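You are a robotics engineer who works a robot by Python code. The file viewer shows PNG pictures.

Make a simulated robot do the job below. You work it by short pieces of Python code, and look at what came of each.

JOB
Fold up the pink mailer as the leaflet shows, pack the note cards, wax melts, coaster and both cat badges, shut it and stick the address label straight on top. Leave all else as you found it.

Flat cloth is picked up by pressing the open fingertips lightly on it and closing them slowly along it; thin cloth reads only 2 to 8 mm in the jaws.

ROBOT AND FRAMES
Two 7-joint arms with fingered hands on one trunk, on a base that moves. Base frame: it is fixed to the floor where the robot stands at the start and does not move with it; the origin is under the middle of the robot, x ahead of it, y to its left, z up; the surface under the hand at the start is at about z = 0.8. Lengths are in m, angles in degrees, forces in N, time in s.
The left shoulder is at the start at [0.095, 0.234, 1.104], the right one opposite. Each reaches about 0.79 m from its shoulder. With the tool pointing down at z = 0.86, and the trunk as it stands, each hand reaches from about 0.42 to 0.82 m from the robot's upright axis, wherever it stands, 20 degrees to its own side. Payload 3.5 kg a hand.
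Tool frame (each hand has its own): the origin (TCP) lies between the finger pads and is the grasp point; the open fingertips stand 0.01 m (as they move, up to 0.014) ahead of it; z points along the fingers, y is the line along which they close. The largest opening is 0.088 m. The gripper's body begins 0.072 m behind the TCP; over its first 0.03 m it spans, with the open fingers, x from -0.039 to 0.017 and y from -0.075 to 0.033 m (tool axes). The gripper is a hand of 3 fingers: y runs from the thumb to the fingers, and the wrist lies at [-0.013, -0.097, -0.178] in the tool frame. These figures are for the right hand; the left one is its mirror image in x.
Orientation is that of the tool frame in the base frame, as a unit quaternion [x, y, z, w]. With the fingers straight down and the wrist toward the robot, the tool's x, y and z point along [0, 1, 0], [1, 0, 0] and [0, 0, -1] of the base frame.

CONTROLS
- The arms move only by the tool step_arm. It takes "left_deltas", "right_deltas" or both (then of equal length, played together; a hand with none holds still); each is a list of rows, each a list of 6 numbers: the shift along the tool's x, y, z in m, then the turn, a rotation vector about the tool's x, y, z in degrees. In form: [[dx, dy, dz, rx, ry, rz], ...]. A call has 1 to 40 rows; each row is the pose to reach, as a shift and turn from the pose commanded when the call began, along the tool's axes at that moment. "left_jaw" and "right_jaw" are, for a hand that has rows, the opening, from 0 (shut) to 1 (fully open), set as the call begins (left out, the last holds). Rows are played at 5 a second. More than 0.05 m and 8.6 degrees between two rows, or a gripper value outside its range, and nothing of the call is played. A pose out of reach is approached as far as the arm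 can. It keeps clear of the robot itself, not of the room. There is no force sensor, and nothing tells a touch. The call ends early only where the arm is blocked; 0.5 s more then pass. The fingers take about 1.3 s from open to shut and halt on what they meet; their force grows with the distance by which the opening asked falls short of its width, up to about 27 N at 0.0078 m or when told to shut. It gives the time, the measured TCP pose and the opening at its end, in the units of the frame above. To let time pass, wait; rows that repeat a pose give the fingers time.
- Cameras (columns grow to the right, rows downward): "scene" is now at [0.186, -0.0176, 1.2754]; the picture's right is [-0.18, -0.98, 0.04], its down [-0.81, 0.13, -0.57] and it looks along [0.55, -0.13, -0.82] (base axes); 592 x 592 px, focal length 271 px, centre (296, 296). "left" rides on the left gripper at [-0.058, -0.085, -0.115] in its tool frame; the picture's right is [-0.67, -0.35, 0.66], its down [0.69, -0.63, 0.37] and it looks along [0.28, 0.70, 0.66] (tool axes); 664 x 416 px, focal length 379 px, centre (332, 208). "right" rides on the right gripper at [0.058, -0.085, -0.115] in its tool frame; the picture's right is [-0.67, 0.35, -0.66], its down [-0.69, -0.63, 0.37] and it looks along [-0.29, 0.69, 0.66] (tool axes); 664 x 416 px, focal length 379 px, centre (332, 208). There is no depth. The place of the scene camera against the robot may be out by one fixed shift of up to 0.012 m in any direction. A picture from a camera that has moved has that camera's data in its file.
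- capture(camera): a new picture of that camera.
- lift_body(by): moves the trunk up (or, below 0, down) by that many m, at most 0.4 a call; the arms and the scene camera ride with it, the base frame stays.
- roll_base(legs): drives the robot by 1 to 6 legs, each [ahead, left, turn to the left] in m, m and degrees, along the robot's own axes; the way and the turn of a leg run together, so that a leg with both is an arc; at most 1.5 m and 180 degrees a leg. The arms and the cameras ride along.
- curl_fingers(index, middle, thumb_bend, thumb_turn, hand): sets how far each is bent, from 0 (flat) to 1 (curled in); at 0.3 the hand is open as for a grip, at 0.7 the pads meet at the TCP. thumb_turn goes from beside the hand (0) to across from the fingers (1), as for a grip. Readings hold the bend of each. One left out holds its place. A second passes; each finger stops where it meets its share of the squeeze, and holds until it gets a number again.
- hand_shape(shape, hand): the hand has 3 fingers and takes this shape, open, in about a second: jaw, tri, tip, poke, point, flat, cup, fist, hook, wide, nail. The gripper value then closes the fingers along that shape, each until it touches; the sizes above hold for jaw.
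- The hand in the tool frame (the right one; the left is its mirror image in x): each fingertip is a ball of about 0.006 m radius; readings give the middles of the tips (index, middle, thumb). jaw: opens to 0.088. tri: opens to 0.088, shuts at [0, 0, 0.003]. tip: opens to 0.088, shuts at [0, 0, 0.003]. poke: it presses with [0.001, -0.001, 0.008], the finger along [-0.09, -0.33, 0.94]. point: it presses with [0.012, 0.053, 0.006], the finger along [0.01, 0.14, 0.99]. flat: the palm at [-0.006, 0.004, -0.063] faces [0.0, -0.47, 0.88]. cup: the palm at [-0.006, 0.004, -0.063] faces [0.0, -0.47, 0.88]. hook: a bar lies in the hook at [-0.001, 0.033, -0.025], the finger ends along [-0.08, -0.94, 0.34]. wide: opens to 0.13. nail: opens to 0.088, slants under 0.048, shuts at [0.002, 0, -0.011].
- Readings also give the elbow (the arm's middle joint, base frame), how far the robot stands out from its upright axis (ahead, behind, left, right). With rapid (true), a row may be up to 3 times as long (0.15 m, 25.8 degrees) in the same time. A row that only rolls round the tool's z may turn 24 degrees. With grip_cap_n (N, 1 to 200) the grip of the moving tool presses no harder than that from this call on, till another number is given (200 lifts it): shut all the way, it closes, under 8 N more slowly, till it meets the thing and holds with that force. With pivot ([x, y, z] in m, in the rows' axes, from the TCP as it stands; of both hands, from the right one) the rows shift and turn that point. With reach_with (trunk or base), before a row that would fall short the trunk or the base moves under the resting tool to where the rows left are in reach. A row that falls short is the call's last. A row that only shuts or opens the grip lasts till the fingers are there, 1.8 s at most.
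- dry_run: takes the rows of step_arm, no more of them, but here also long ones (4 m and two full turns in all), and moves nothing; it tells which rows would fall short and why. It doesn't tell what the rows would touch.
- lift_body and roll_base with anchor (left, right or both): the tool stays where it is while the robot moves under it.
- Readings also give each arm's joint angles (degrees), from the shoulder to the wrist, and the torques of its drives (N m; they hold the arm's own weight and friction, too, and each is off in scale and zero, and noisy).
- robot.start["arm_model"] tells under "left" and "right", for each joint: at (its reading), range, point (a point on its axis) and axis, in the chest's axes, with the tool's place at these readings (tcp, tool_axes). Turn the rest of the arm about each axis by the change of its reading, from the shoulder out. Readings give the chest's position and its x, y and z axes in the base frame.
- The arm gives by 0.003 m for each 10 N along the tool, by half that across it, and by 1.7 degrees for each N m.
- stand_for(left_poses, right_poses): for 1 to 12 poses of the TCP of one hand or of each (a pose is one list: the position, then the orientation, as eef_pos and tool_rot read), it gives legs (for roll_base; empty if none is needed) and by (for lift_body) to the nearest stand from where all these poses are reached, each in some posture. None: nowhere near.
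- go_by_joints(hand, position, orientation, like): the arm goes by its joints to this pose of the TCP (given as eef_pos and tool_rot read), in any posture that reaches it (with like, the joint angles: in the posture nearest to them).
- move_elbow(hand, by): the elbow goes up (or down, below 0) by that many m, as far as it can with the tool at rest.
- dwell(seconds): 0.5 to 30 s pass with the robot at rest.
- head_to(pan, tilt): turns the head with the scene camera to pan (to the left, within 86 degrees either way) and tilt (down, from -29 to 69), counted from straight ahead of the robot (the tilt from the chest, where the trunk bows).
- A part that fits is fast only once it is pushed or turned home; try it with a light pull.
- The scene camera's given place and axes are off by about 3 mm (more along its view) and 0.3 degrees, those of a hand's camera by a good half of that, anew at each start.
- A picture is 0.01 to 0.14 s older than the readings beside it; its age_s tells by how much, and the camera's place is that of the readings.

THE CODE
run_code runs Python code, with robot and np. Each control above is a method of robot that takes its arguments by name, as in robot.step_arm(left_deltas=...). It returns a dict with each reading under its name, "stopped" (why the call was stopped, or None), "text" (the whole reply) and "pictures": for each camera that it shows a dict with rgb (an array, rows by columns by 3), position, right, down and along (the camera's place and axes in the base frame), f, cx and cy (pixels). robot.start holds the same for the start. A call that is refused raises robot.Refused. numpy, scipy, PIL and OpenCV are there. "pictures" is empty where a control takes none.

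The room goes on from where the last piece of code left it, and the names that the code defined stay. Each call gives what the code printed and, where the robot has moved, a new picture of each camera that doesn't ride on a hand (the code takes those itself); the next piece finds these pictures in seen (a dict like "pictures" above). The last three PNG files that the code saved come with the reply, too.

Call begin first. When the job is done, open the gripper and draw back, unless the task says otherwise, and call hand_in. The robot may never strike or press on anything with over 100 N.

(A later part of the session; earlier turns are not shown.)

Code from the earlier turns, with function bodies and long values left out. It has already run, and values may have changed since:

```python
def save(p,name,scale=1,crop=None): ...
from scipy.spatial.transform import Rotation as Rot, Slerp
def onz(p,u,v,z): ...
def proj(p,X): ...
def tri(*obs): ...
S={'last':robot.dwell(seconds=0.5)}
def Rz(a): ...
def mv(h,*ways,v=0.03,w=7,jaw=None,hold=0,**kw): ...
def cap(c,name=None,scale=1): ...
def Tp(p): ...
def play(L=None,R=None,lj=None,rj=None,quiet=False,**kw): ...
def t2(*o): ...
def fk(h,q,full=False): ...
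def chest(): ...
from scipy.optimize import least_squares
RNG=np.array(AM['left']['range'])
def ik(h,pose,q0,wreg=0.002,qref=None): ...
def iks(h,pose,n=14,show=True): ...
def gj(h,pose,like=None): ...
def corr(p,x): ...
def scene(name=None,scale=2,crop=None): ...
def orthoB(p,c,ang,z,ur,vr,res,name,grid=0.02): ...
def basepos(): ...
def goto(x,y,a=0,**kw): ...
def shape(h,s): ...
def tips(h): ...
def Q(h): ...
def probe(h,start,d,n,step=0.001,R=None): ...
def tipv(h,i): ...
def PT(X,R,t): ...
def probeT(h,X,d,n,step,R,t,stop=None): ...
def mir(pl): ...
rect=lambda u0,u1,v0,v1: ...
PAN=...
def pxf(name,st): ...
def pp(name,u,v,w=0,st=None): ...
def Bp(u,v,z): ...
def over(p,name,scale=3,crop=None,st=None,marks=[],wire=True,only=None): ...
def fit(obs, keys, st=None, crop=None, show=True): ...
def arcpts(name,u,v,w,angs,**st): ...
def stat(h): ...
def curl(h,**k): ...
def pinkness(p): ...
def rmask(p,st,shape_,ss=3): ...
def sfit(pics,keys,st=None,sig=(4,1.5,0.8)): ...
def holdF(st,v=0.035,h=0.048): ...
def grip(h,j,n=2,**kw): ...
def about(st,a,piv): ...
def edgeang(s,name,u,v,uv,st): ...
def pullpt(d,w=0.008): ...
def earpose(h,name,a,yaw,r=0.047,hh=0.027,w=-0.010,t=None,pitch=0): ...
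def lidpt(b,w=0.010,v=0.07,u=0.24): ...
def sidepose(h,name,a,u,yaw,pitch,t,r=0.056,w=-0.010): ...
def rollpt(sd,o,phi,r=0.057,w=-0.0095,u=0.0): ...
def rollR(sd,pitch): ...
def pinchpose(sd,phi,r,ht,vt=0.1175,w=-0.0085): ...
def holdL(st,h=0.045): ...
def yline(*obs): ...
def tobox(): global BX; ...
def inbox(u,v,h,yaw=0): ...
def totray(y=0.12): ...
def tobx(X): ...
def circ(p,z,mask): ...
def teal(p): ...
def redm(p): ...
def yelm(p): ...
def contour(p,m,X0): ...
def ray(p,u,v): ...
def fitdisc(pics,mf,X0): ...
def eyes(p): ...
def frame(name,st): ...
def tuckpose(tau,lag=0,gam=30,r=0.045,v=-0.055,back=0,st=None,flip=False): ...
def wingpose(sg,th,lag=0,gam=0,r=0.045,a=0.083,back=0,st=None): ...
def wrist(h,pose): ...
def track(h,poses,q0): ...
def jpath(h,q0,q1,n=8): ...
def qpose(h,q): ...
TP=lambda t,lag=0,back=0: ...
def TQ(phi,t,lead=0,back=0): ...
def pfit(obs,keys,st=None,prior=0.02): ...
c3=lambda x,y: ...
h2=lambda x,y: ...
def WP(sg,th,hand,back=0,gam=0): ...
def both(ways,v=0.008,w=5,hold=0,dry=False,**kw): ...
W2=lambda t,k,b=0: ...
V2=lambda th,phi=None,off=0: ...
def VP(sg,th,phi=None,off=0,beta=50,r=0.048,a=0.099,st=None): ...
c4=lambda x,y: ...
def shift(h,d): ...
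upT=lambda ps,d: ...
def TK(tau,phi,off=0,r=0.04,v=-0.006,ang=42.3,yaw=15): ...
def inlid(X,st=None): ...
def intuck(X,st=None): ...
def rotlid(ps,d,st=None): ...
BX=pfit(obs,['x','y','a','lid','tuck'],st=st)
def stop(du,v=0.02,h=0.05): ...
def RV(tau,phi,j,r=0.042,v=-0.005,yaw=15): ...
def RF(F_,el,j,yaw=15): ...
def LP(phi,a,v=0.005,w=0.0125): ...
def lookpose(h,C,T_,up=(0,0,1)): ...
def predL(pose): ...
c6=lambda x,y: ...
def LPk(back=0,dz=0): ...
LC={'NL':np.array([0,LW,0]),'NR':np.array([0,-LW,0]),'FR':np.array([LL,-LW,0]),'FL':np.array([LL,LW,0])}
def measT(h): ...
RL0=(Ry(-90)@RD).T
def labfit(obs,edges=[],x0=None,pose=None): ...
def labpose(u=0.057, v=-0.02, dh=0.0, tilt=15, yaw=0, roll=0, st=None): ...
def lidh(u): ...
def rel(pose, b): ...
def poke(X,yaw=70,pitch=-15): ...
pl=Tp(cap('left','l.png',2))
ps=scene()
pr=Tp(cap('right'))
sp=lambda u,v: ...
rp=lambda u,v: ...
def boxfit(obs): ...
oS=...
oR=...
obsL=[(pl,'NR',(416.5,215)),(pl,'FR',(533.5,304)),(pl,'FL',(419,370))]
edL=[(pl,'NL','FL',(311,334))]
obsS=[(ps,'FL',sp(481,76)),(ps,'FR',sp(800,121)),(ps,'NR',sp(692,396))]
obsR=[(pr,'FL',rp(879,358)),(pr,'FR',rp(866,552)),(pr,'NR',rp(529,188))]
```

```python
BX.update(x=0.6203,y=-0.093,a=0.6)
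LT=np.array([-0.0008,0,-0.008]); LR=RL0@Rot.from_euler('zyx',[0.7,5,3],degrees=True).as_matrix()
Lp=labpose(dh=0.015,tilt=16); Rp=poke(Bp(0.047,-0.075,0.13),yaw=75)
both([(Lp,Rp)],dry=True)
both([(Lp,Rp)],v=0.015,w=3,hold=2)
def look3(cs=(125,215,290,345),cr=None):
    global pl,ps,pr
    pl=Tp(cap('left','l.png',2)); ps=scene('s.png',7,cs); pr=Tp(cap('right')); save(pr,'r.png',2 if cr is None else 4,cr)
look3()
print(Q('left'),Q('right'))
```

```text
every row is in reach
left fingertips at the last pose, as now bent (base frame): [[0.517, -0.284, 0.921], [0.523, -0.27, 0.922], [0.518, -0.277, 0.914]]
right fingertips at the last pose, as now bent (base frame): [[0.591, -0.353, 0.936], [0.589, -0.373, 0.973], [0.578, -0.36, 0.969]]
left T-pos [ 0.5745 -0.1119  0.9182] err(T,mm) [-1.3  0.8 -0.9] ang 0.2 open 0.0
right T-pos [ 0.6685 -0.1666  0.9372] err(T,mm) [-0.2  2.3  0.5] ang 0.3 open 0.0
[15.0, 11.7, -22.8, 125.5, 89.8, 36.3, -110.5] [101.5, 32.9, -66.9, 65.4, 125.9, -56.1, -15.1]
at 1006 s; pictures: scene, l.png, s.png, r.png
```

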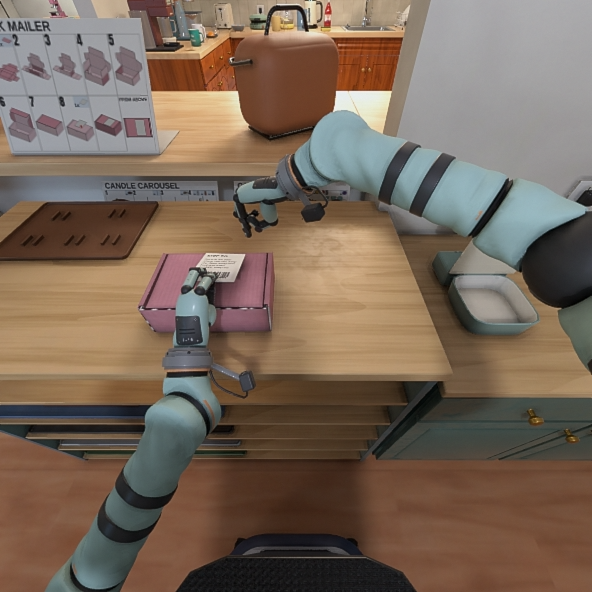

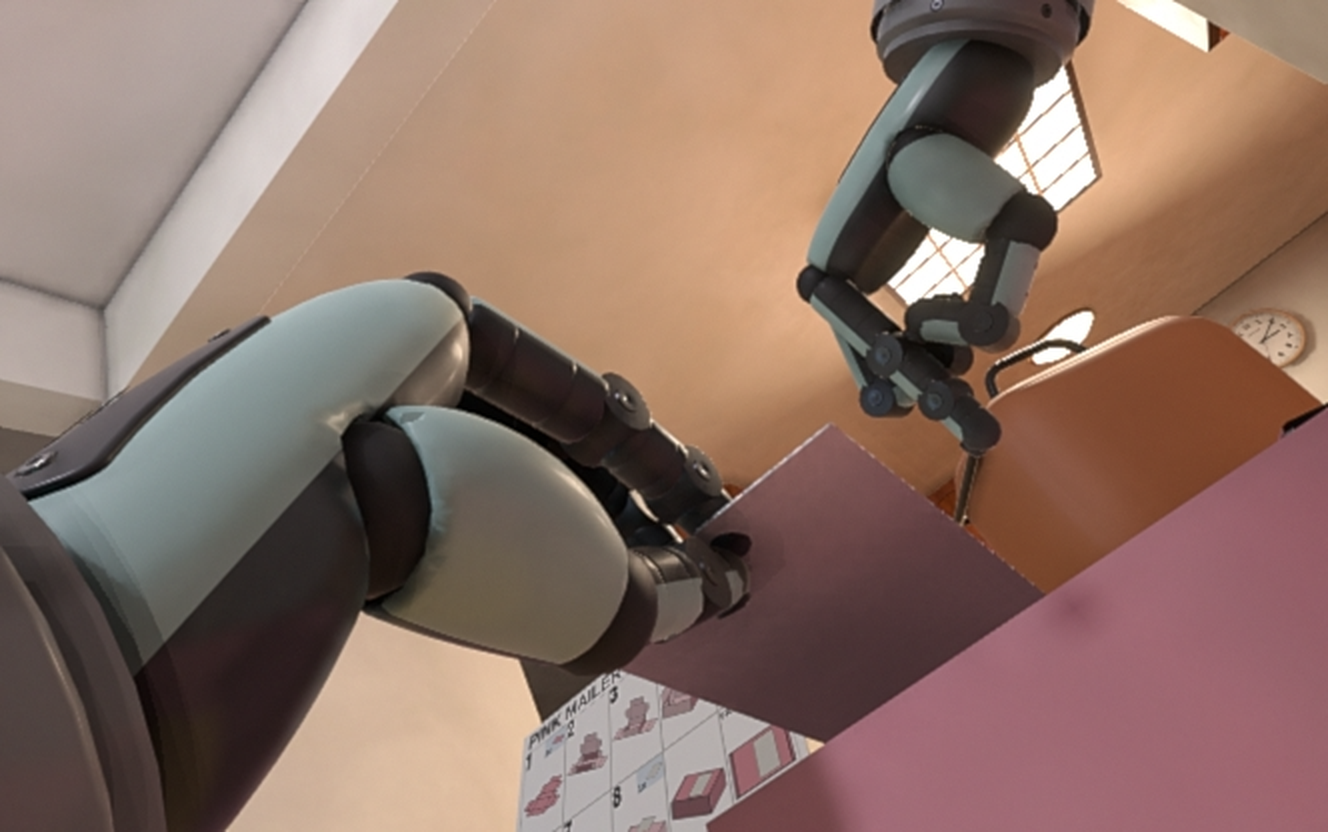

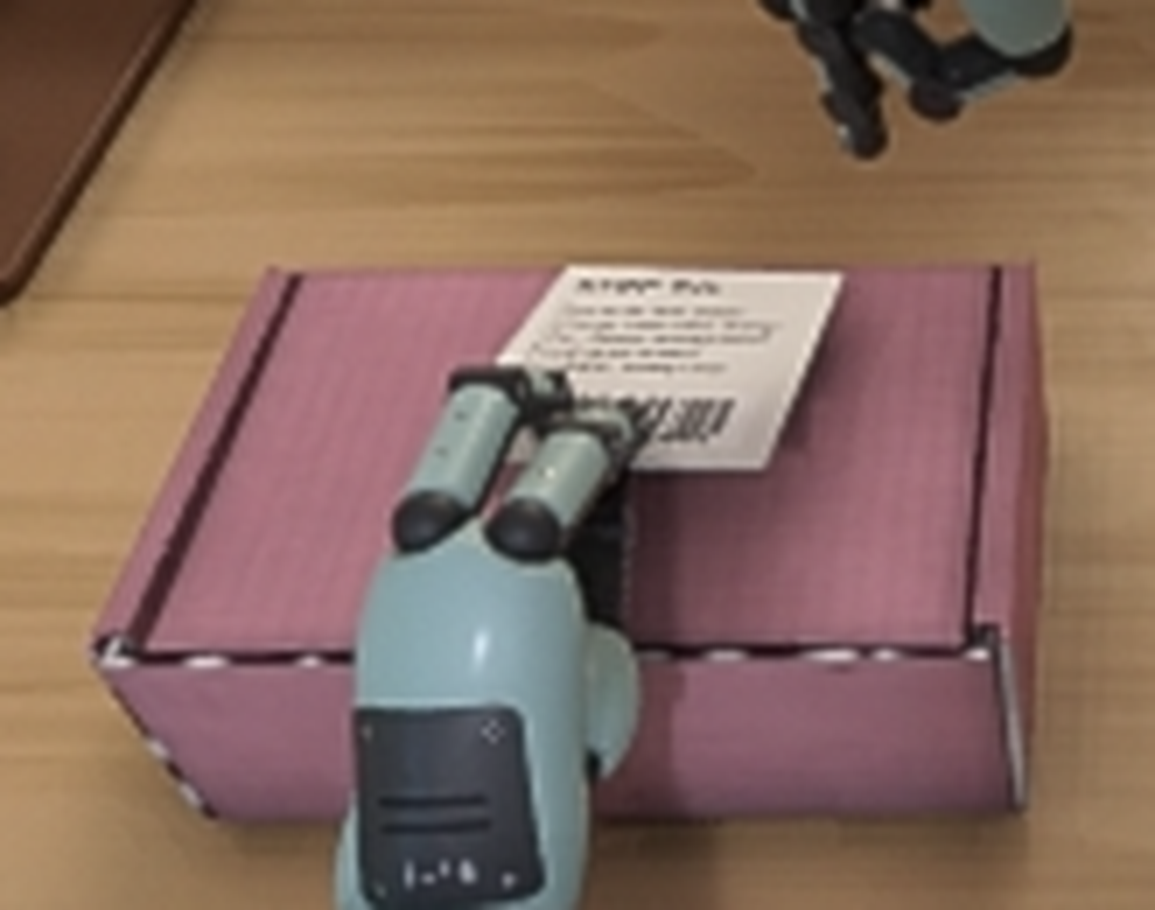

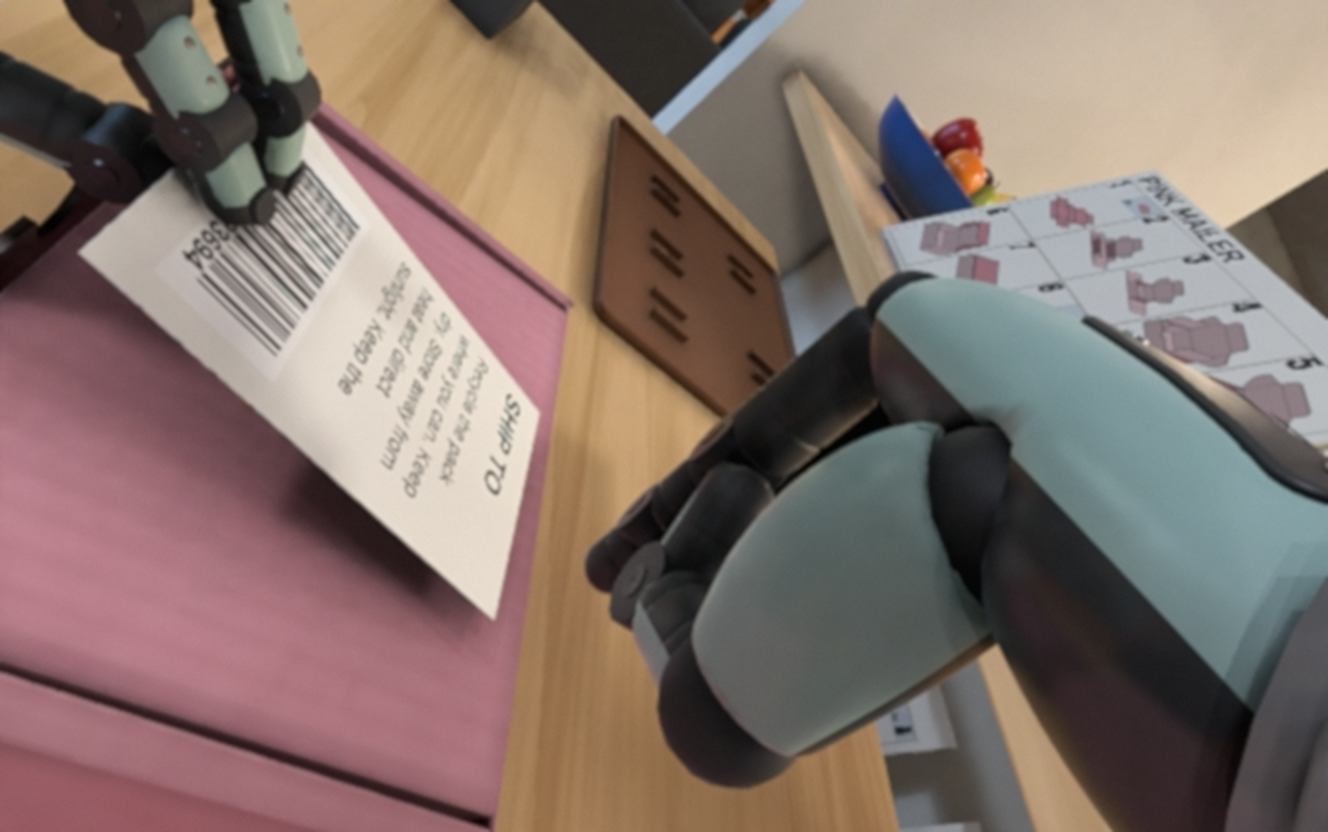

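```python
h2=lambda u,v:(u/2,v/2)
obsL=[(pl,'NR',h2(831,423))]
edL=[(pl,'NL','FL',h2(630,672)),(pl,'NL','FL',h2(820,740)),(pl,'NR','FR',h2(1042,596)),(pl,'NL','NR',h2(700,527))]
obsS=[(ps,'FL',sp(567,265)),(ps,'FR',sp(846,273)),(ps,'NR',sp(767,472))]
obsR=[(pr,'FL',h2(540,411)),(pr,'FR',h2(495,621)),(pr,'NR',h2(78,251))]
def inb(t,Rl):
    p,R=measT('left'); C={k:tobx(p+R@(t+Rl@c)) for k,c in LC.items()}; print('  box',C)
    Rb=Rz(BX['a']).T@R@Rl; print('  yaw,tilt,roll',np.round(Rot.from_matrix(Rb).as_euler('ZYX',degrees=True),1))
for o in (obsL+obsS,obsL+obsR,obsL+obsS+obsR):
    t_,R_=labfit(o,edL); inb(t_,R_)
X=tri((pr,50,81.5),(pl,355,287.5)); print(X)
X=X[0] if isinstance(X,tuple) else X
print('thumb joint',tobx(X),'tcp',tobx(measT('left')[0]))
# lid edges seen by right cam
for px in [(570,305),(492,826),(530,560),(0,668),(330,115)]: print(px,tobx(onz(pr,px[0]/2,px[1]/2,0.7987+0.0755)))
for px in [(1035,263),(268,268),(965,645),(145,650),(990,266),(302,272)]: print(px,tobx(onz(ps,*sp(*px),0.7987+(0.0755 if px[1]<400 else 0.071))))
```

```text
x [-1.2 -0.1 -1.5  0.1  6.9  6.9] res [ 0.5  0.7 -0.6 -0.6 -1.   0.4 -0.8 -0.5 -0.2 -0.5  1.2  0.9]
corners T {'NL': array([ 0.5667, -0.0752,  0.9222]), 'NR': array([ 0.5656, -0.151 ,  0.9174]), 'FR': array([ 0.6741, -0.1504,  0.8823]), 'FL': array([ 0.6752, -0.0746,  0.8871])}
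  box {'NL': array([-0.0534,  0.0184,  0.1235]), 'NR': array([-0.0553, -0.0574,  0.1187]), 'FR': array([ 0.0532, -0.058 ,  0.0836]), 'FL': array([0.0551, 0.0179, 0.0884])}
  yaw,tilt,roll [-0.3 17.9  3.8]
x [-1.6 -1.1 -2.3 -0.4  6.9  6.8] res [ 1.1  0.3  1.1 -1.  -2.5 -2.6  1.2  0.  -0.9 -0.2  3.4  0.1]
corners T {'NL': array([ 0.5661, -0.0756,  0.9212]), 'NR': array([ 0.5643, -0.1515,  0.9167]), 'FR': array([ 0.6728, -0.152 ,  0.8816]), 'FL': array([ 0.6745, -0.0761,  0.8861])}
  box {'NL': array([-0.054 ,  0.0179,  0.1225]), 'NR': array([-0.0566, -0.0579,  0.118 ]), 'FR': array([ 0.0518, -0.0595,  0.0829]), 'FL': array([0.0544, 0.0163, 0.0874])}
  yaw,tilt,roll [-0.9 17.9  3.5]
x [-1.7 -1.2 -2.3 -0.4  6.8  6.8] res [ 1.2  0.2  0.2  0.  -0.2  1.  -0.5  0.4  1.1 -1.  -2.2 -2.7  1.3  0.1 -1.  -0.2  3.5  0.1]
corners T {'NL': array([ 0.566 , -0.0757,  0.9211]), 'NR': array([ 0.5643, -0.1515,  0.9168]), 'FR': array([ 0.6728, -0.152 ,  0.8818]), 'FL': array([ 0.6745, -0.0761,  0.8861])}
  box {'NL': array([-0.0541,  0.0179,  0.1224]), 'NR': array([-0.0566, -0.0579,  0.1181]), 'FR': array([ 0.0519, -0.0595,  0.0831]), 'FL': array([0.0544, 0.0163, 0.0874])}
  yaw,tilt,roll [-0.8 17.9  3.5]
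(array([ 0.5549, -0.1208,  0.9067]), [array([0. , 3.2]), array([-3.4, -1.2])])
thumb joint [-0.0657 -0.0271  0.108 ] tcp [-0.046  -0.0184  0.1195]
(570, 305) [0.0677 0.1017 0.0755]
(492, 826) [ 0.0666 -0.1031  0.0755]
(530, 560) [ 0.0664 -0.0308  0.0755]
(0, 668) [-0.0305 -0.1033  0.0755]
(330, 115) [-0.0434  0.1012  0.0755]
(1035, 263) [ 0.0674 -0.1111  0.0755]
(268, 268) [0.0691 0.108  0.0755]
(965, 645) [-0.0688 -0.0998  0.071 ]
(145, 650) [-0.0671  0.0972  0.071 ]
(990, 266) [ 0.0663 -0.0984  0.0755]
(302, 272) [0.0672 0.0977 0.0755]
at 1006 s; pictures: none, as the robot has not moved
```

```python
LT=np.array([-0.0013,-0.0005,-0.0088]); LR=RL0@Rot.from_euler('zyx',[0,6.5,5.5],degrees=True).as_matrix()
Lp=labpose(u=0.0575,dh=0.005,tilt=15); Rp=poke(Bp(0.045,-0.02,0.105),yaw=75)
both([(Lp,Rp)],v=0.008,w=1.5,hold=3)
look3()
stat('right')
```

```text
left T-pos [ 0.5746 -0.1107  0.9067] err(T,mm) [-2.   1.4 -1.1] ang 0.3 open 0.0
right T-pos [ 0.6659 -0.1116  0.9126] err(T,mm) [-0.3  2.3  0.9] ang 0.3 open 0.0
right T-pos [ 0.6659 -0.1116  0.9126] err(T,mm) [-0.3  2.3  0.9] ang 0.3 open 0.0
   tips  [[0.6633, -0.1104, 0.9102], [0.6708, -0.1264, 0.9501], [0.6587, -0.1214, 0.9464]] [0.71, 0.93, 1.0, 1.0] [14.75, 5.14, 4.68, 0.21, 0.19, 0.45, 0.0]
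at 1008 s; pictures: scene, l.png, s.png, r.png
```

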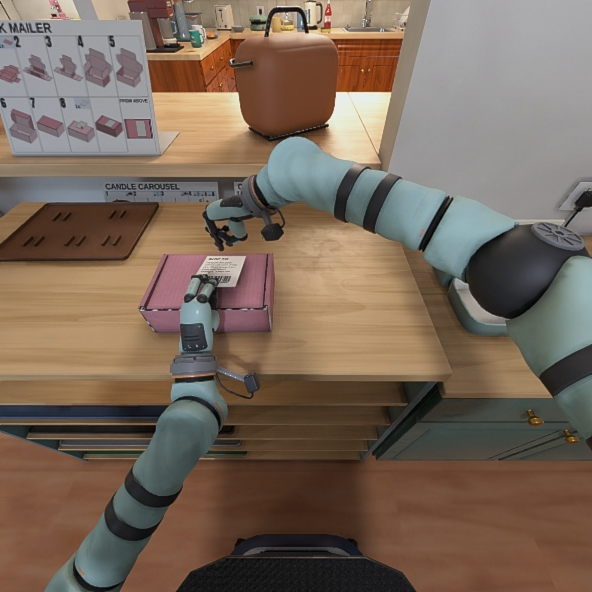

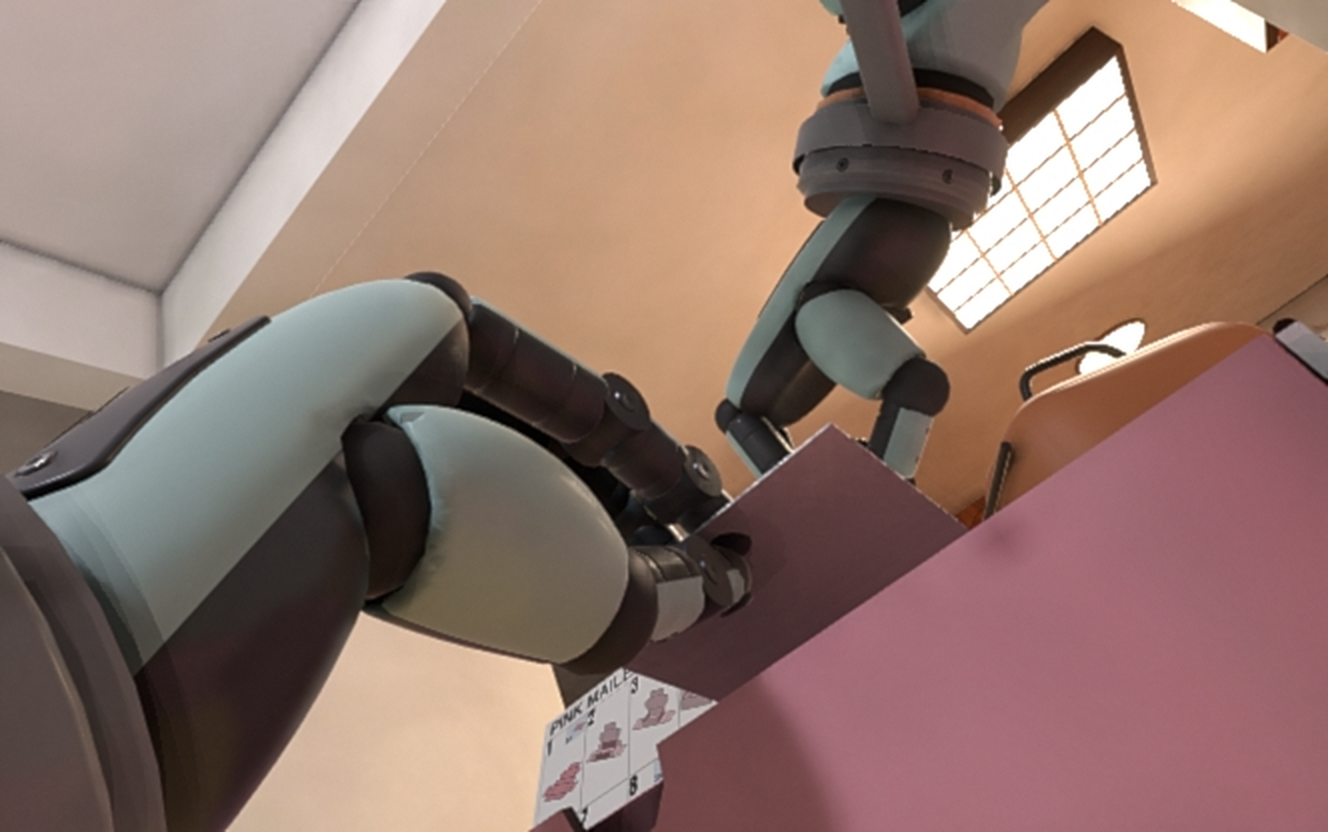

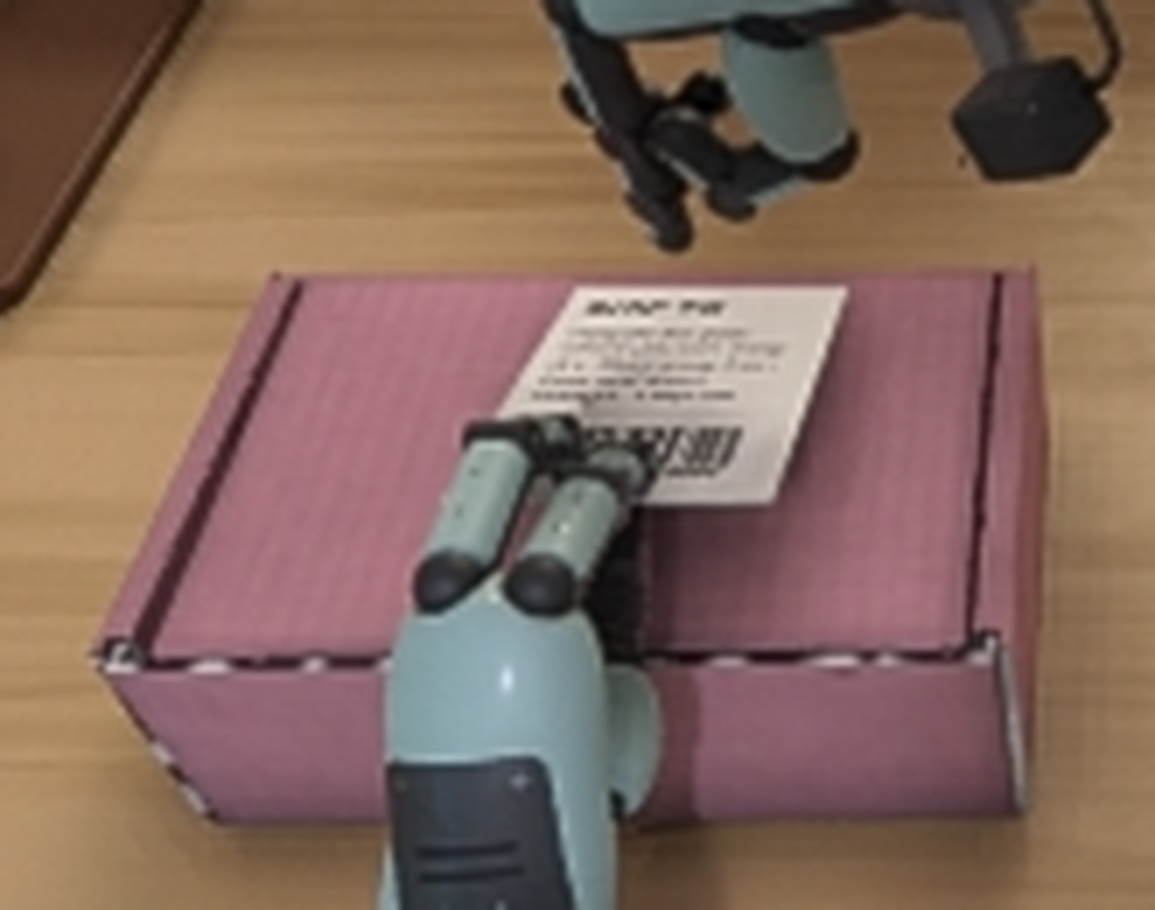

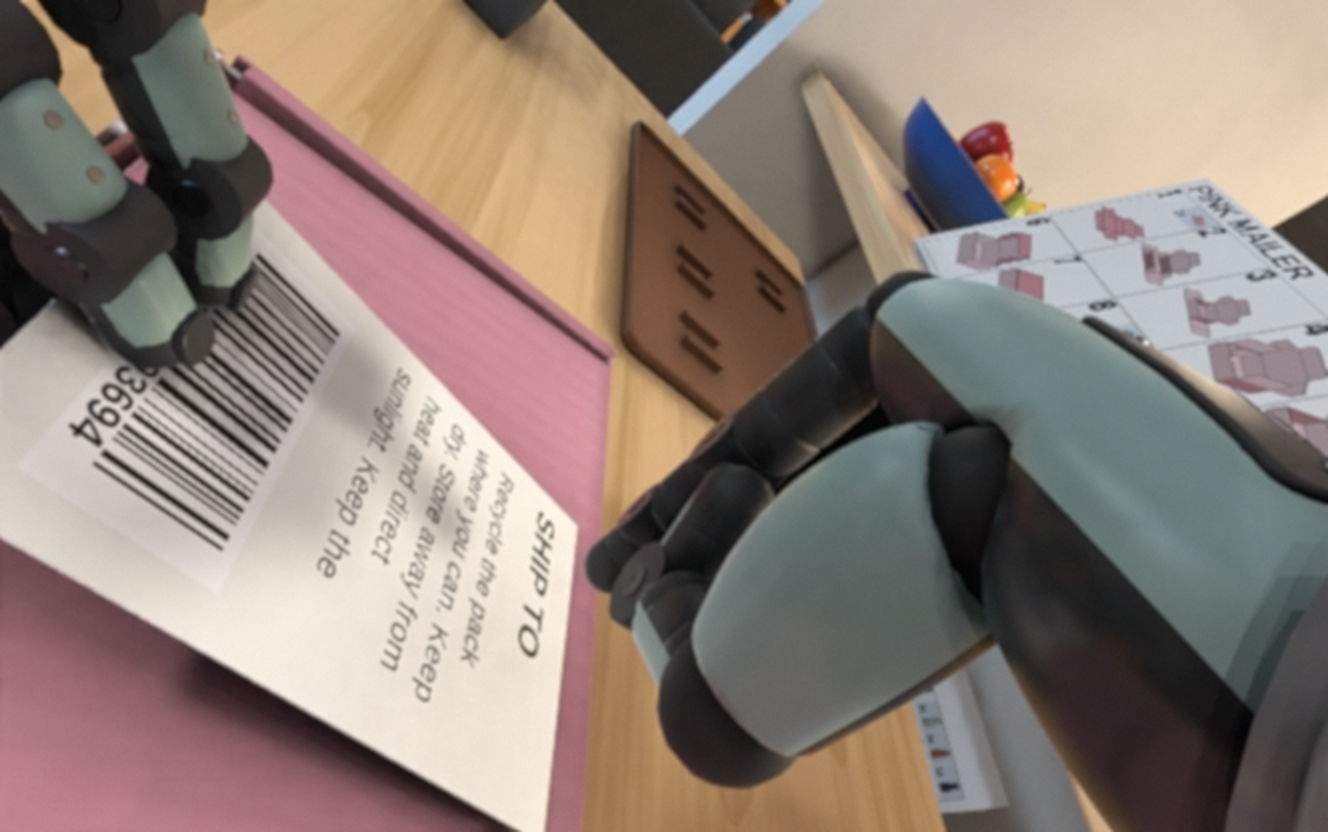

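```python
obsL=[(pl,'NR',h2(833,423))]
edL=[(pl,'NL','FL',h2(625,668)),(pl,'NL','FL',h2(717,700)),(pl,'NR','FR',h2(968,528)),(pl,'NL','NR',h2(700,527))]
obsS=[(ps,'FL',sp(577,286)),(ps,'FR',sp(850,288)),(ps,'NR',sp(774,503))]
obsR=[(pr,'FL',h2(578,525))]
edR=[(pr,'FL','FR',h2(546,830)),(pr,'NR','FR',h2(520,830)),(pr,'NR','FR',h2(0,540)),(pr,'NL','NR',h2(0,350)),(pr,'NL','FL',h2(270,204))]
for o,e in ((obsL+obsS,edL),(obsL+obsR,edL+edR),(obsR,edR),(obsL+obsS+obsR,edL+edR)):
    t_,R_=labfit(o,e); inb(t_,R_)
for px in [(611,355),(584,830),(603,540),(236,85),(420,225)]: print(px,tobx(onz(pr,px[0]/2,px[1]/2,0.7987+0.0755)))
print(tobx(tips('right')[0]))
```

```text
x [-1.9 -0.1 -0.8 -0.8  6.8  6.8] res [ 0.1  0.1 -0.1 -0.1 -0.4  0.4 -0.5 -0.2 -0.1  0.   0.3  0.1]
corners T {'NL': array([ 0.5673, -0.0747,  0.9088]), 'NR': array([ 0.5666, -0.1506,  0.907 ]), 'FR': array([ 0.6765, -0.151 ,  0.8769]), 'FL': array([ 0.6772, -0.075 ,  0.8786])}
  box {'NL': array([-0.0528,  0.0189,  0.1101]), 'NR': array([-0.0543, -0.0571,  0.1083]), 'FR': array([ 0.0556, -0.0586,  0.0782]), 'FL': array([0.0571, 0.0174, 0.0799])}
  yaw,tilt,roll [-0.8 15.3  1.4]
x [-2.2 -1.1 -1.8 -1.   5.7  6.6] res [ 0.3 -0.2  1.4 -0.5 -0.7  0.6  1.9 -0.3 -2.1  0.7  0.8  0.3 -0.9]
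corners T {'NL': array([ 0.5663, -0.0751,  0.9078]), 'NR': array([ 0.5653, -0.1511,  0.9064]), 'FR': array([ 0.6758, -0.152 ,  0.8782]), 'FL': array([ 0.6767, -0.076 ,  0.8796])}
  box {'NL': array([-0.0538,  0.0185,  0.1091]), 'NR': array([-0.0556, -0.0575,  0.1077]), 'FR': array([ 0.0549, -0.0595,  0.0795]), 'FL': array([0.0566, 0.0164, 0.0809])}
  yaw,tilt,roll [-1.1 14.3  1.1]
x [-4.5  1.4 -2.1 -0.4  6.8  5.6] res [ 0. -0.  0. -0.  0.  0. -0.]
corners T {'NL': array([ 0.5659, -0.0771,  0.91  ]), 'NR': array([ 0.566 , -0.1531,  0.9097]), 'FR': array([ 0.6759, -0.1529,  0.8794]), 'FL': array([ 0.6758, -0.0769,  0.8797])}
  box {'NL': array([-0.0542,  0.0164,  0.1113]), 'NR': array([-0.0549, -0.0595,  0.111 ]), 'FR': array([ 0.055 , -0.0605,  0.0807]), 'FL': array([0.0557, 0.0155, 0.081 ])}
  yaw,tilt,roll [-0.5 15.4  0.2]
x [-2.2 -1.1 -1.8 -1.   5.7  6.6] res [ 0.4 -0.3  0.2 -0.3 -0.1  0.1 -0.2  0.7  1.3 -0.5 -0.7  0.6  1.9 -0.3 -2.1  0.8  0.8  0.4 -0.9]
corners T {'NL': array([ 0.5663, -0.0751,  0.9078]), 'NR': array([ 0.5653, -0.1511,  0.9064]), 'FR': array([ 0.6758, -0.1519,  0.8782]), 'FL': array([ 0.6767, -0.0759,  0.8796])}
  box {'NL': array([-0.0538,  0.0184,  0.1091]), 'NR': array([-0.0556, -0.0575,  0.1077]), 'FR': array([ 0.0549, -0.0595,  0.0795]), 'FL': array([0.0566, 0.0165, 0.0809])}
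  yaw,tilt,roll [-1.  14.3  1.1]
(611, 355) [0.0678 0.1034 0.0755]
(584, 830) [ 0.0689 -0.0534  0.0755]
(603, 540) [0.0693 0.0214 0.0755]
(236, 85) [-0.0662  0.0943  0.0755]
(420, 225) [-0.0099  0.0947  0.0755]
[ 0.0428 -0.0178  0.1115]
at 1008 s; pictures: none, as the robot has not moved
```

```python
Lp=labpose(u=0.058,v=-0.0193,dh=0.005,tilt=15,yaw=0.7,roll=-0.7)
mv('left',Lp,v=0.002,w=0.5,hold=1)
Lp=labpose(u=0.058,v=-0.0193,dh=0.0008,tilt=15,yaw=0.7,roll=-0.7); Rp=poke(Bp(0.048,-0.022,0.088),yaw=75)
both([(Lp,Rp)],v=0.003,w=1,hold=2)
print(tobx(tips('right')[0]),S['last']['right_fingertips'][0])
for hh in (0.085,0.083,0.081):
    mv('right',poke(Bp(0.048,-0.022,hh),yaw=75),v=0.002,hold=1)
    print(hh,tobx(tips('right')[0]),S['last']['right_fingertips'][0]); stat('right')
look3()
```

```text
left T-pos [ 0.5763 -0.1114  0.907 ] err(T,mm) [-0.8  1.3 -0.8] ang 0.1 open 0.0
left T-pos [ 0.5769 -0.1125  0.9037] err(T,mm) [-0.3  0.1  0.1] ang 0.2 open 0.0
right T-pos [ 0.6687 -0.1155  0.897 ] err(T,mm) [-0.6  0.3  2.3] ang 0.3 open 0.0
[ 0.0456 -0.0218  0.0959] [0.0028, -0.0001, 0.0025]
right T-pos [ 0.6695 -0.1155  0.8925] err(T,mm) [0.3 0.3 0.8] ang 0.2 open 0.0
0.085 [ 0.0464 -0.0217  0.0914] [0.0028, -0.0001, 0.0025]
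right T-pos [ 0.6695 -0.1155  0.8925] err(T,mm) [0.3 0.3 0.8] ang 0.2 open 0.0
   tips  [[0.6669, -0.1143, 0.8901], [0.6744, -0.1304, 0.93], [0.6623, -0.1254, 0.9263]] [0.71, 0.93, 1.0, 1.0] [14.95, 4.95, 4.72, 0.25, 0.24, 0.38, 0.0]
right T-pos [ 0.6687 -0.1142  0.891 ] err(T,mm) [-0.6  1.6  1.3] ang 0.2 open 0.0
0.083 [ 0.0456 -0.0204  0.0899] [0.0028, -0.0001, 0.0025]
right T-pos [ 0.6687 -0.1142  0.891 ] err(T,mm) [-0.6  1.6  1.3] ang 0.2 open 0.0
   tips  [[0.6661, -0.1129, 0.8886], [0.6736, -0.1291, 0.9285], [0.6615, -0.1241, 0.9248]] [0.71, 0.93, 1.0, 1.0] [14.63, 4.8, 4.57, 0.25, 0.24, 0.33, -0.02]
right T-pos [ 0.6692 -0.1152  0.8899] err(T,mm) [-0.   0.6  2.2] ang 0.2 open 0.0
0.081 [ 0.0464 -0.0211  0.0881] [0.0026, 0.0001, 0.0032]
right T-pos [ 0.6692 -0.1152  0.8899] err(T,mm) [-0.   0.6  2.2] ang 0.2 open 0.0
   tips  [[0.6669, -0.1136, 0.8868], [0.6741, -0.13, 0.9274], [0.662, -0.125, 0.9237]] [0.71, 0.93, 1.0, 1.0] [14.62, 5.04, 4.31, 0.5, 0.11, 0.32, 0.01]
at 1014 s; pictures: scene, l.png, s.png, r.png
```

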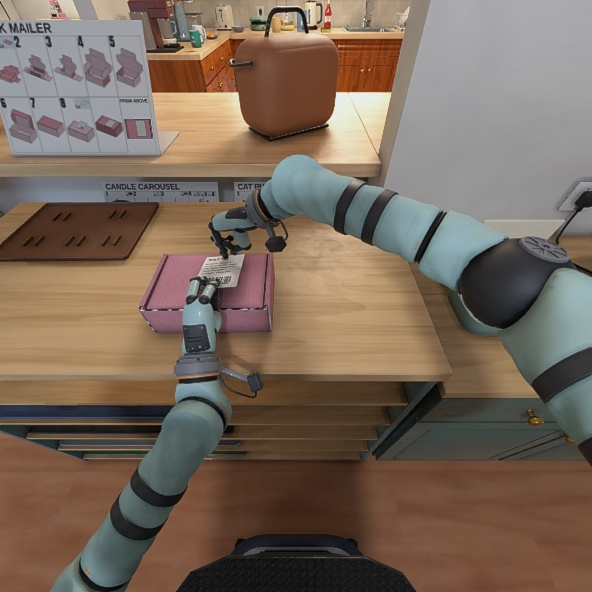

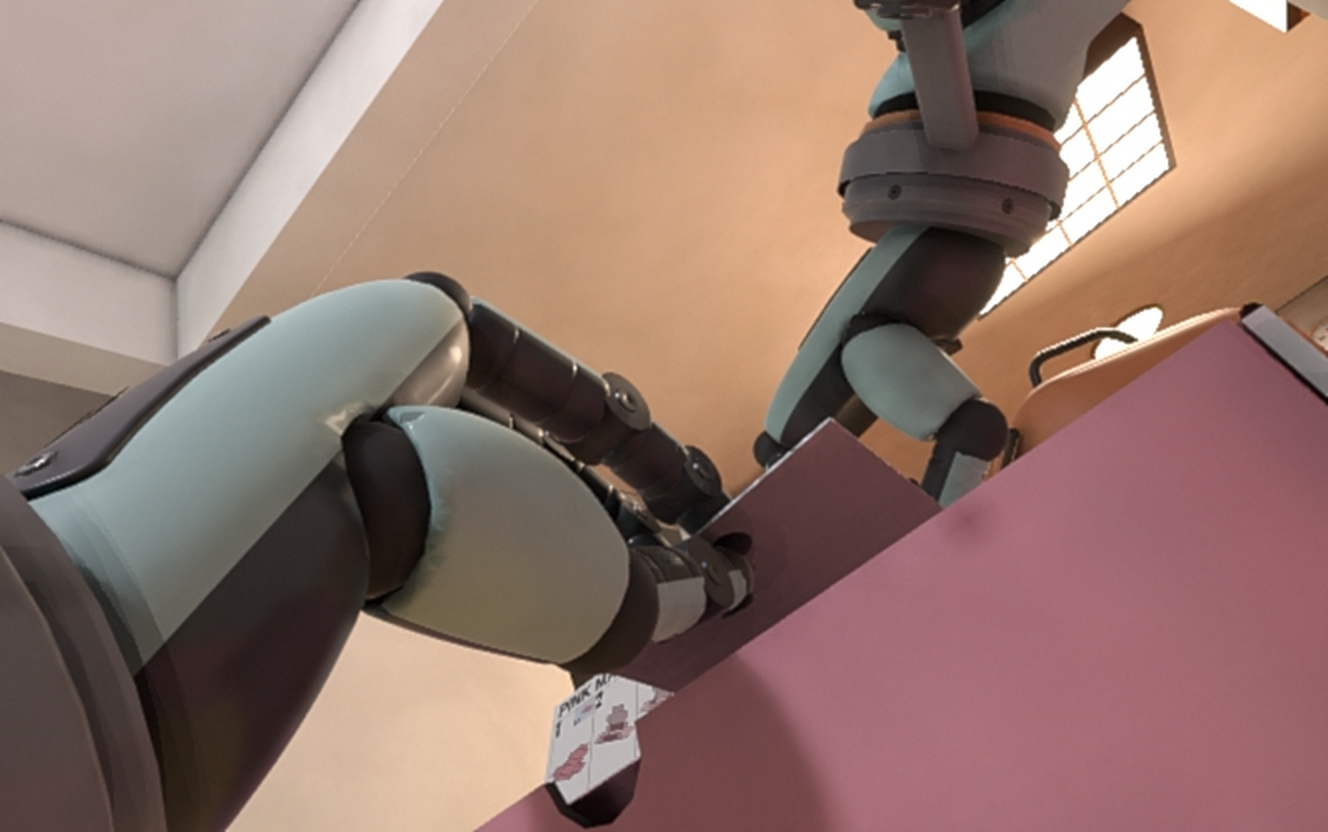

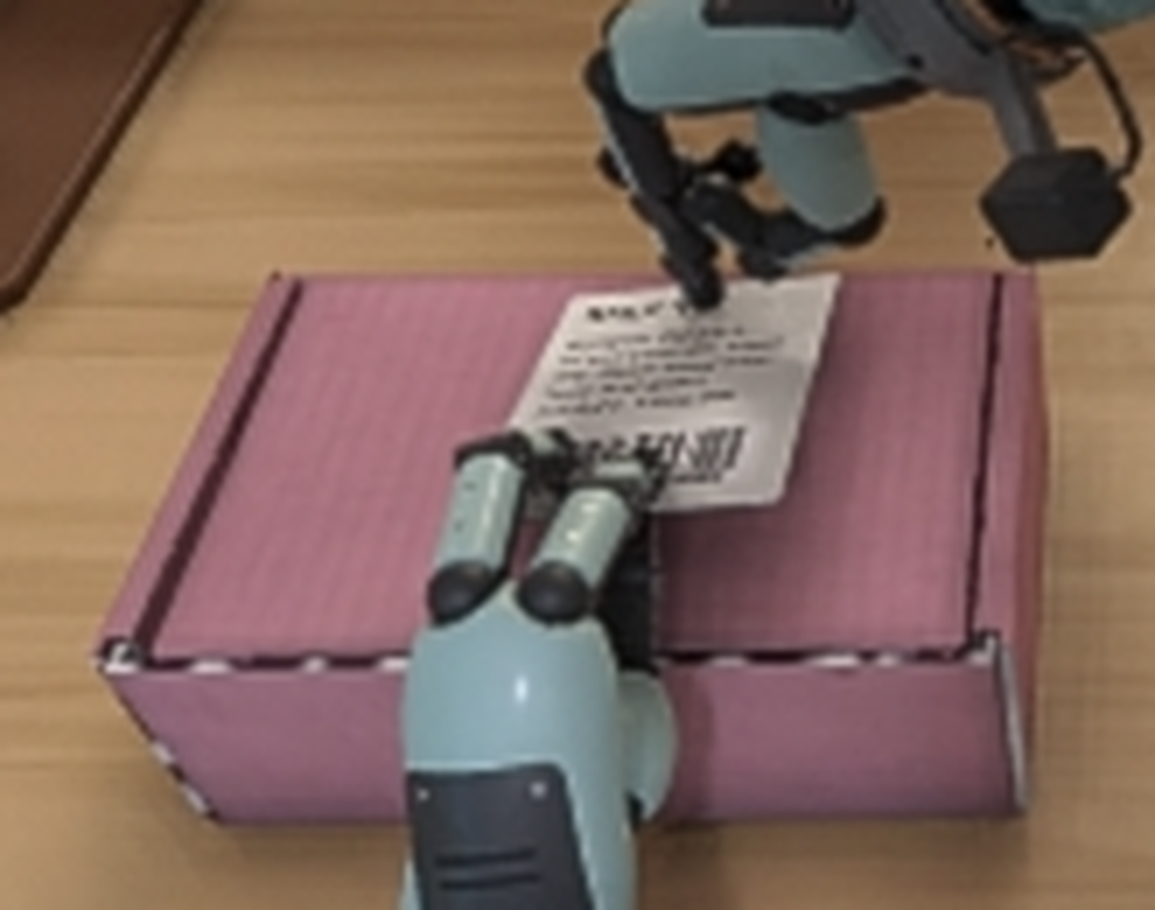

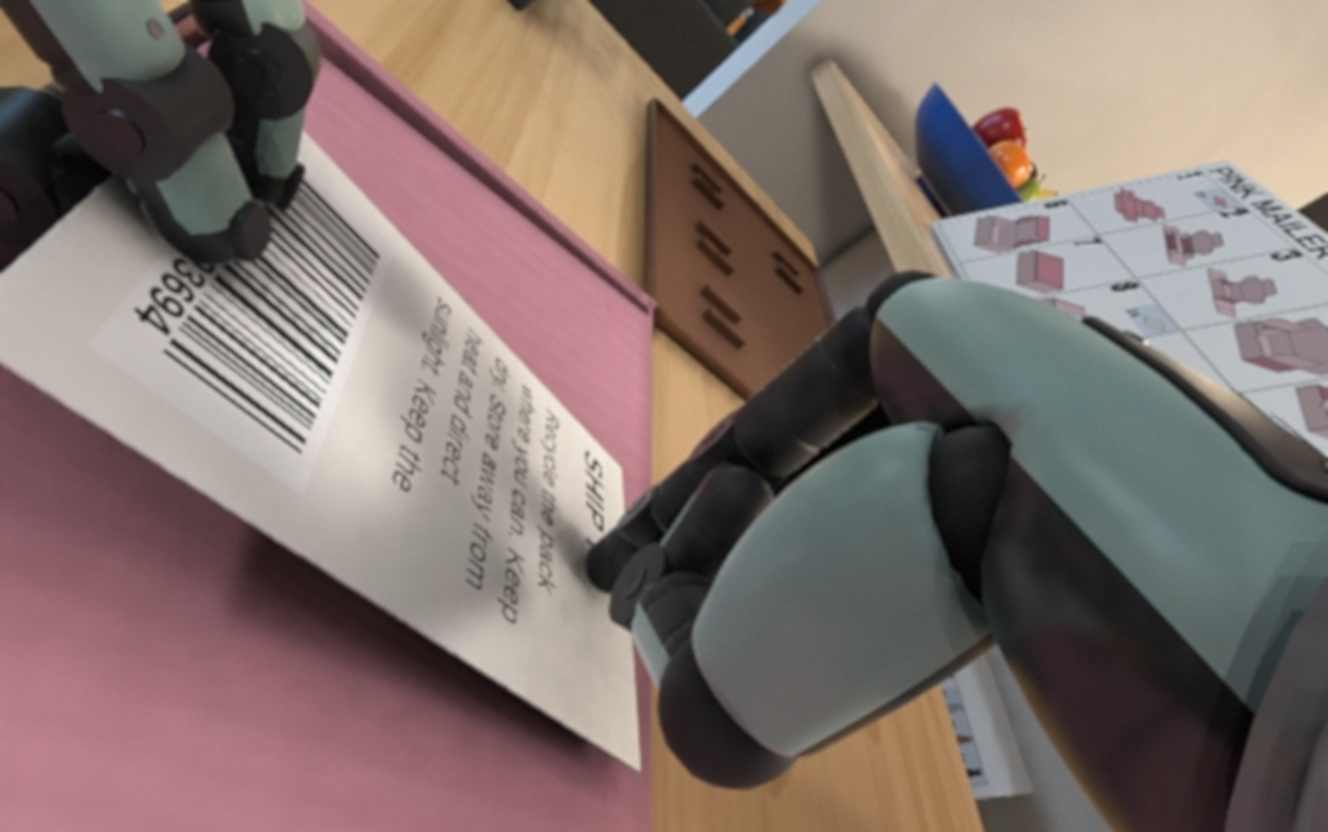

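```python
obsL=[(pl,'NR',h2(831,417))]
edL=[(pl,'NL','FL',h2(615,673)),(pl,'NL','FL',h2(675,692)),(pl,'NR','FR',h2(943,508)),(pl,'NL','NR',h2(700,531))]
obsS=[(ps,'FL',sp(570,297)),(ps,'FR',sp(840,273)),(ps,'NR',sp(778,502))]
obsR=[(pr,'FL',h2(621,467)),(pr,'FR',h2(641,771))]
edR=[(pr,'NR','FR',h2(0,364)),(pr,'NL','NR',h2(0,274)),(pr,'NL','FL',h2(305,132))]
for o,e in ((obsL+obsS,edL),(obsL+obsR,edL+edR),(obsR,edR),(obsL+obsS+obsR,edL+edR)):
    t_,R_=labfit(o,e); inb(t_,R_)
print(S['last']['left_fingertips'])
```

```text
x [-0.1 -1.4 -1.3  0.4  4.9  3.6] res [ 0.3  0.7  0.  -0.6 -0.3  0.5 -0.4 -0.7 -0.4 -0.2  0.8  0.9]
corners T {'NL': array([ 0.567 , -0.075 ,  0.9019]), 'NR': array([ 0.5697, -0.1509,  0.9053]), 'FR': array([ 0.6805, -0.1481,  0.8786]), 'FL': array([ 0.6778, -0.0722,  0.8752])}
  box {'NL': array([-0.0531,  0.0185,  0.1032]), 'NR': array([-0.0512, -0.0574,  0.1066]), 'FR': array([ 0.0597, -0.0557,  0.0799]), 'FL': array([0.0577, 0.0202, 0.0765])}
  yaw,tilt,roll [ 0.8 13.5 -2.6]
x [-0.8 -2.7 -2.   0.2  4.   2.6] res [ 1.9 -0.4  1.5 -0.4 -1.4 -0.6 -1.9 -1.   3.2 -0.5  0.9 -0.3  1.1]
corners T {'NL': array([ 0.5662, -0.076 ,  0.9001]), 'NR': array([ 0.5689, -0.1518,  0.9048]), 'FR': array([ 0.6801, -0.1494,  0.8799]), 'FL': array([ 0.6774, -0.0735,  0.8752])}
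  box {'NL': array([-0.054 ,  0.0176,  0.1014]), 'NR': array([-0.052 , -0.0583,  0.1061]), 'FR': array([ 0.0592, -0.057 ,  0.0812]), 'FL': array([0.0573, 0.0189, 0.0765])}
  yaw,tilt,roll [ 0.7 12.6 -3.6]
x [-2.2 -2.  -2.2  0.7  4.4  1.9] res [ 0.  -0.1 -0.   0.1  0.   0.  -0. ]
corners T {'NL': array([ 0.5657, -0.0773,  0.9006]), 'NR': array([ 0.5693, -0.153 ,  0.9061]), 'FR': array([ 0.6803, -0.1497,  0.8804]), 'FL': array([ 0.6767, -0.074 ,  0.8749])}
  box {'NL': array([-0.0544,  0.0163,  0.1019]), 'NR': array([-0.0516, -0.0595,  0.1074]), 'FR': array([ 0.0594, -0.0573,  0.0817]), 'FL': array([0.0566, 0.0184, 0.0762])}
  yaw,tilt,roll [ 1.1 13.  -4.3]
x [-0.8 -2.7 -2.   0.2  4.   2.6] res [ 1.9 -0.4  0.6 -0.4  0.2  0.1  0.2 -0.2  1.4 -0.5 -1.4 -0.7 -1.9 -1.1  3.1 -0.5  0.9 -0.3  1.1]
corners T {'NL': array([ 0.5661, -0.076 ,  0.9001]), 'NR': array([ 0.5689, -0.1518,  0.9048]), 'FR': array([ 0.6801, -0.1493,  0.8799]), 'FL': array([ 0.6773, -0.0735,  0.8752])}
  box {'NL': array([-0.054 ,  0.0176,  0.1014]), 'NR': array([-0.052 , -0.0583,  0.1061]), 'FR': array([ 0.0592, -0.0569,  0.0812]), 'FL': array([0.0573, 0.0189, 0.0765])}
  yaw,tilt,roll [ 0.7 12.6 -3.6]
[[-0.0072, 0.0028, 0.0025], [0.01, 0.0044, 0.0021], [-0.0011, -0.0056, 0.0018]]
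at 1014 s; pictures: none, as the robot has not moved
```

```python
Lp=labpose(u=0.0575,v=-0.0196,dh=0.0,tilt=15,yaw=0.3,roll=0.8)
both([(Lp,poke(Bp(0.049,-0.023,0.0785),yaw=75))],v=0.0015,w=0.5,hold=1)
print(tobx(tips('right')[0]),S['last']['right_fingertips'][0]); stat('right')
mv('right',poke(Bp(0.049,-0.023,0.0765),yaw=75),v=0.002,hold=1)
print(tobx(tips('right')[0]),S['last']['right_fingertips'][0]); stat('right')
look3()
```

```text
left T-pos [ 0.5772 -0.1089  0.9037] err(T,mm) [0.6 3.4 0.9] ang 0.2 open 0.0
right T-pos [ 0.6694 -0.1162  0.887 ] err(T,mm) [-0.8  0.7  1.8] ang 0.2 open 0.0
[ 0.0469 -0.0211  0.0855] [0.0025, 0.0012, 0.0032]
right T-pos [ 0.6694 -0.1162  0.887 ] err(T,mm) [-0.8  0.7  1.8] ang 0.2 open 0.0
   tips  [[0.6675, -0.1136, 0.8842], [0.6743, -0.131, 0.9245], [0.6622, -0.126, 0.9208]] [0.71, 0.93, 1.0, 1.0] [13.67, 4.52, 3.81, 0.26, 0.13, 0.03, -0.04]
right T-pos [ 0.6694 -0.1162  0.8869] err(T,mm) [-0.8  0.7  3.7] ang 0.2 open 0.0
[ 0.0469 -0.0211  0.0854] [0.0025, 0.0012, 0.0032]
right T-pos [ 0.6694 -0.1162  0.8869] err(T,mm) [-0.8  0.7  3.7] ang 0.2 open 0.0
   tips  [[0.6675, -0.1136, 0.8841], [0.6743, -0.131, 0.9244], [0.6622, -0.126, 0.9207]] [0.71, 0.93, 1.0, 1.0] [12.67, 4.16, 2.7, 0.45, 0.0, -0.28, -0.01]
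at 1016 s; pictures: scene, l.png, s.png, r.png
```

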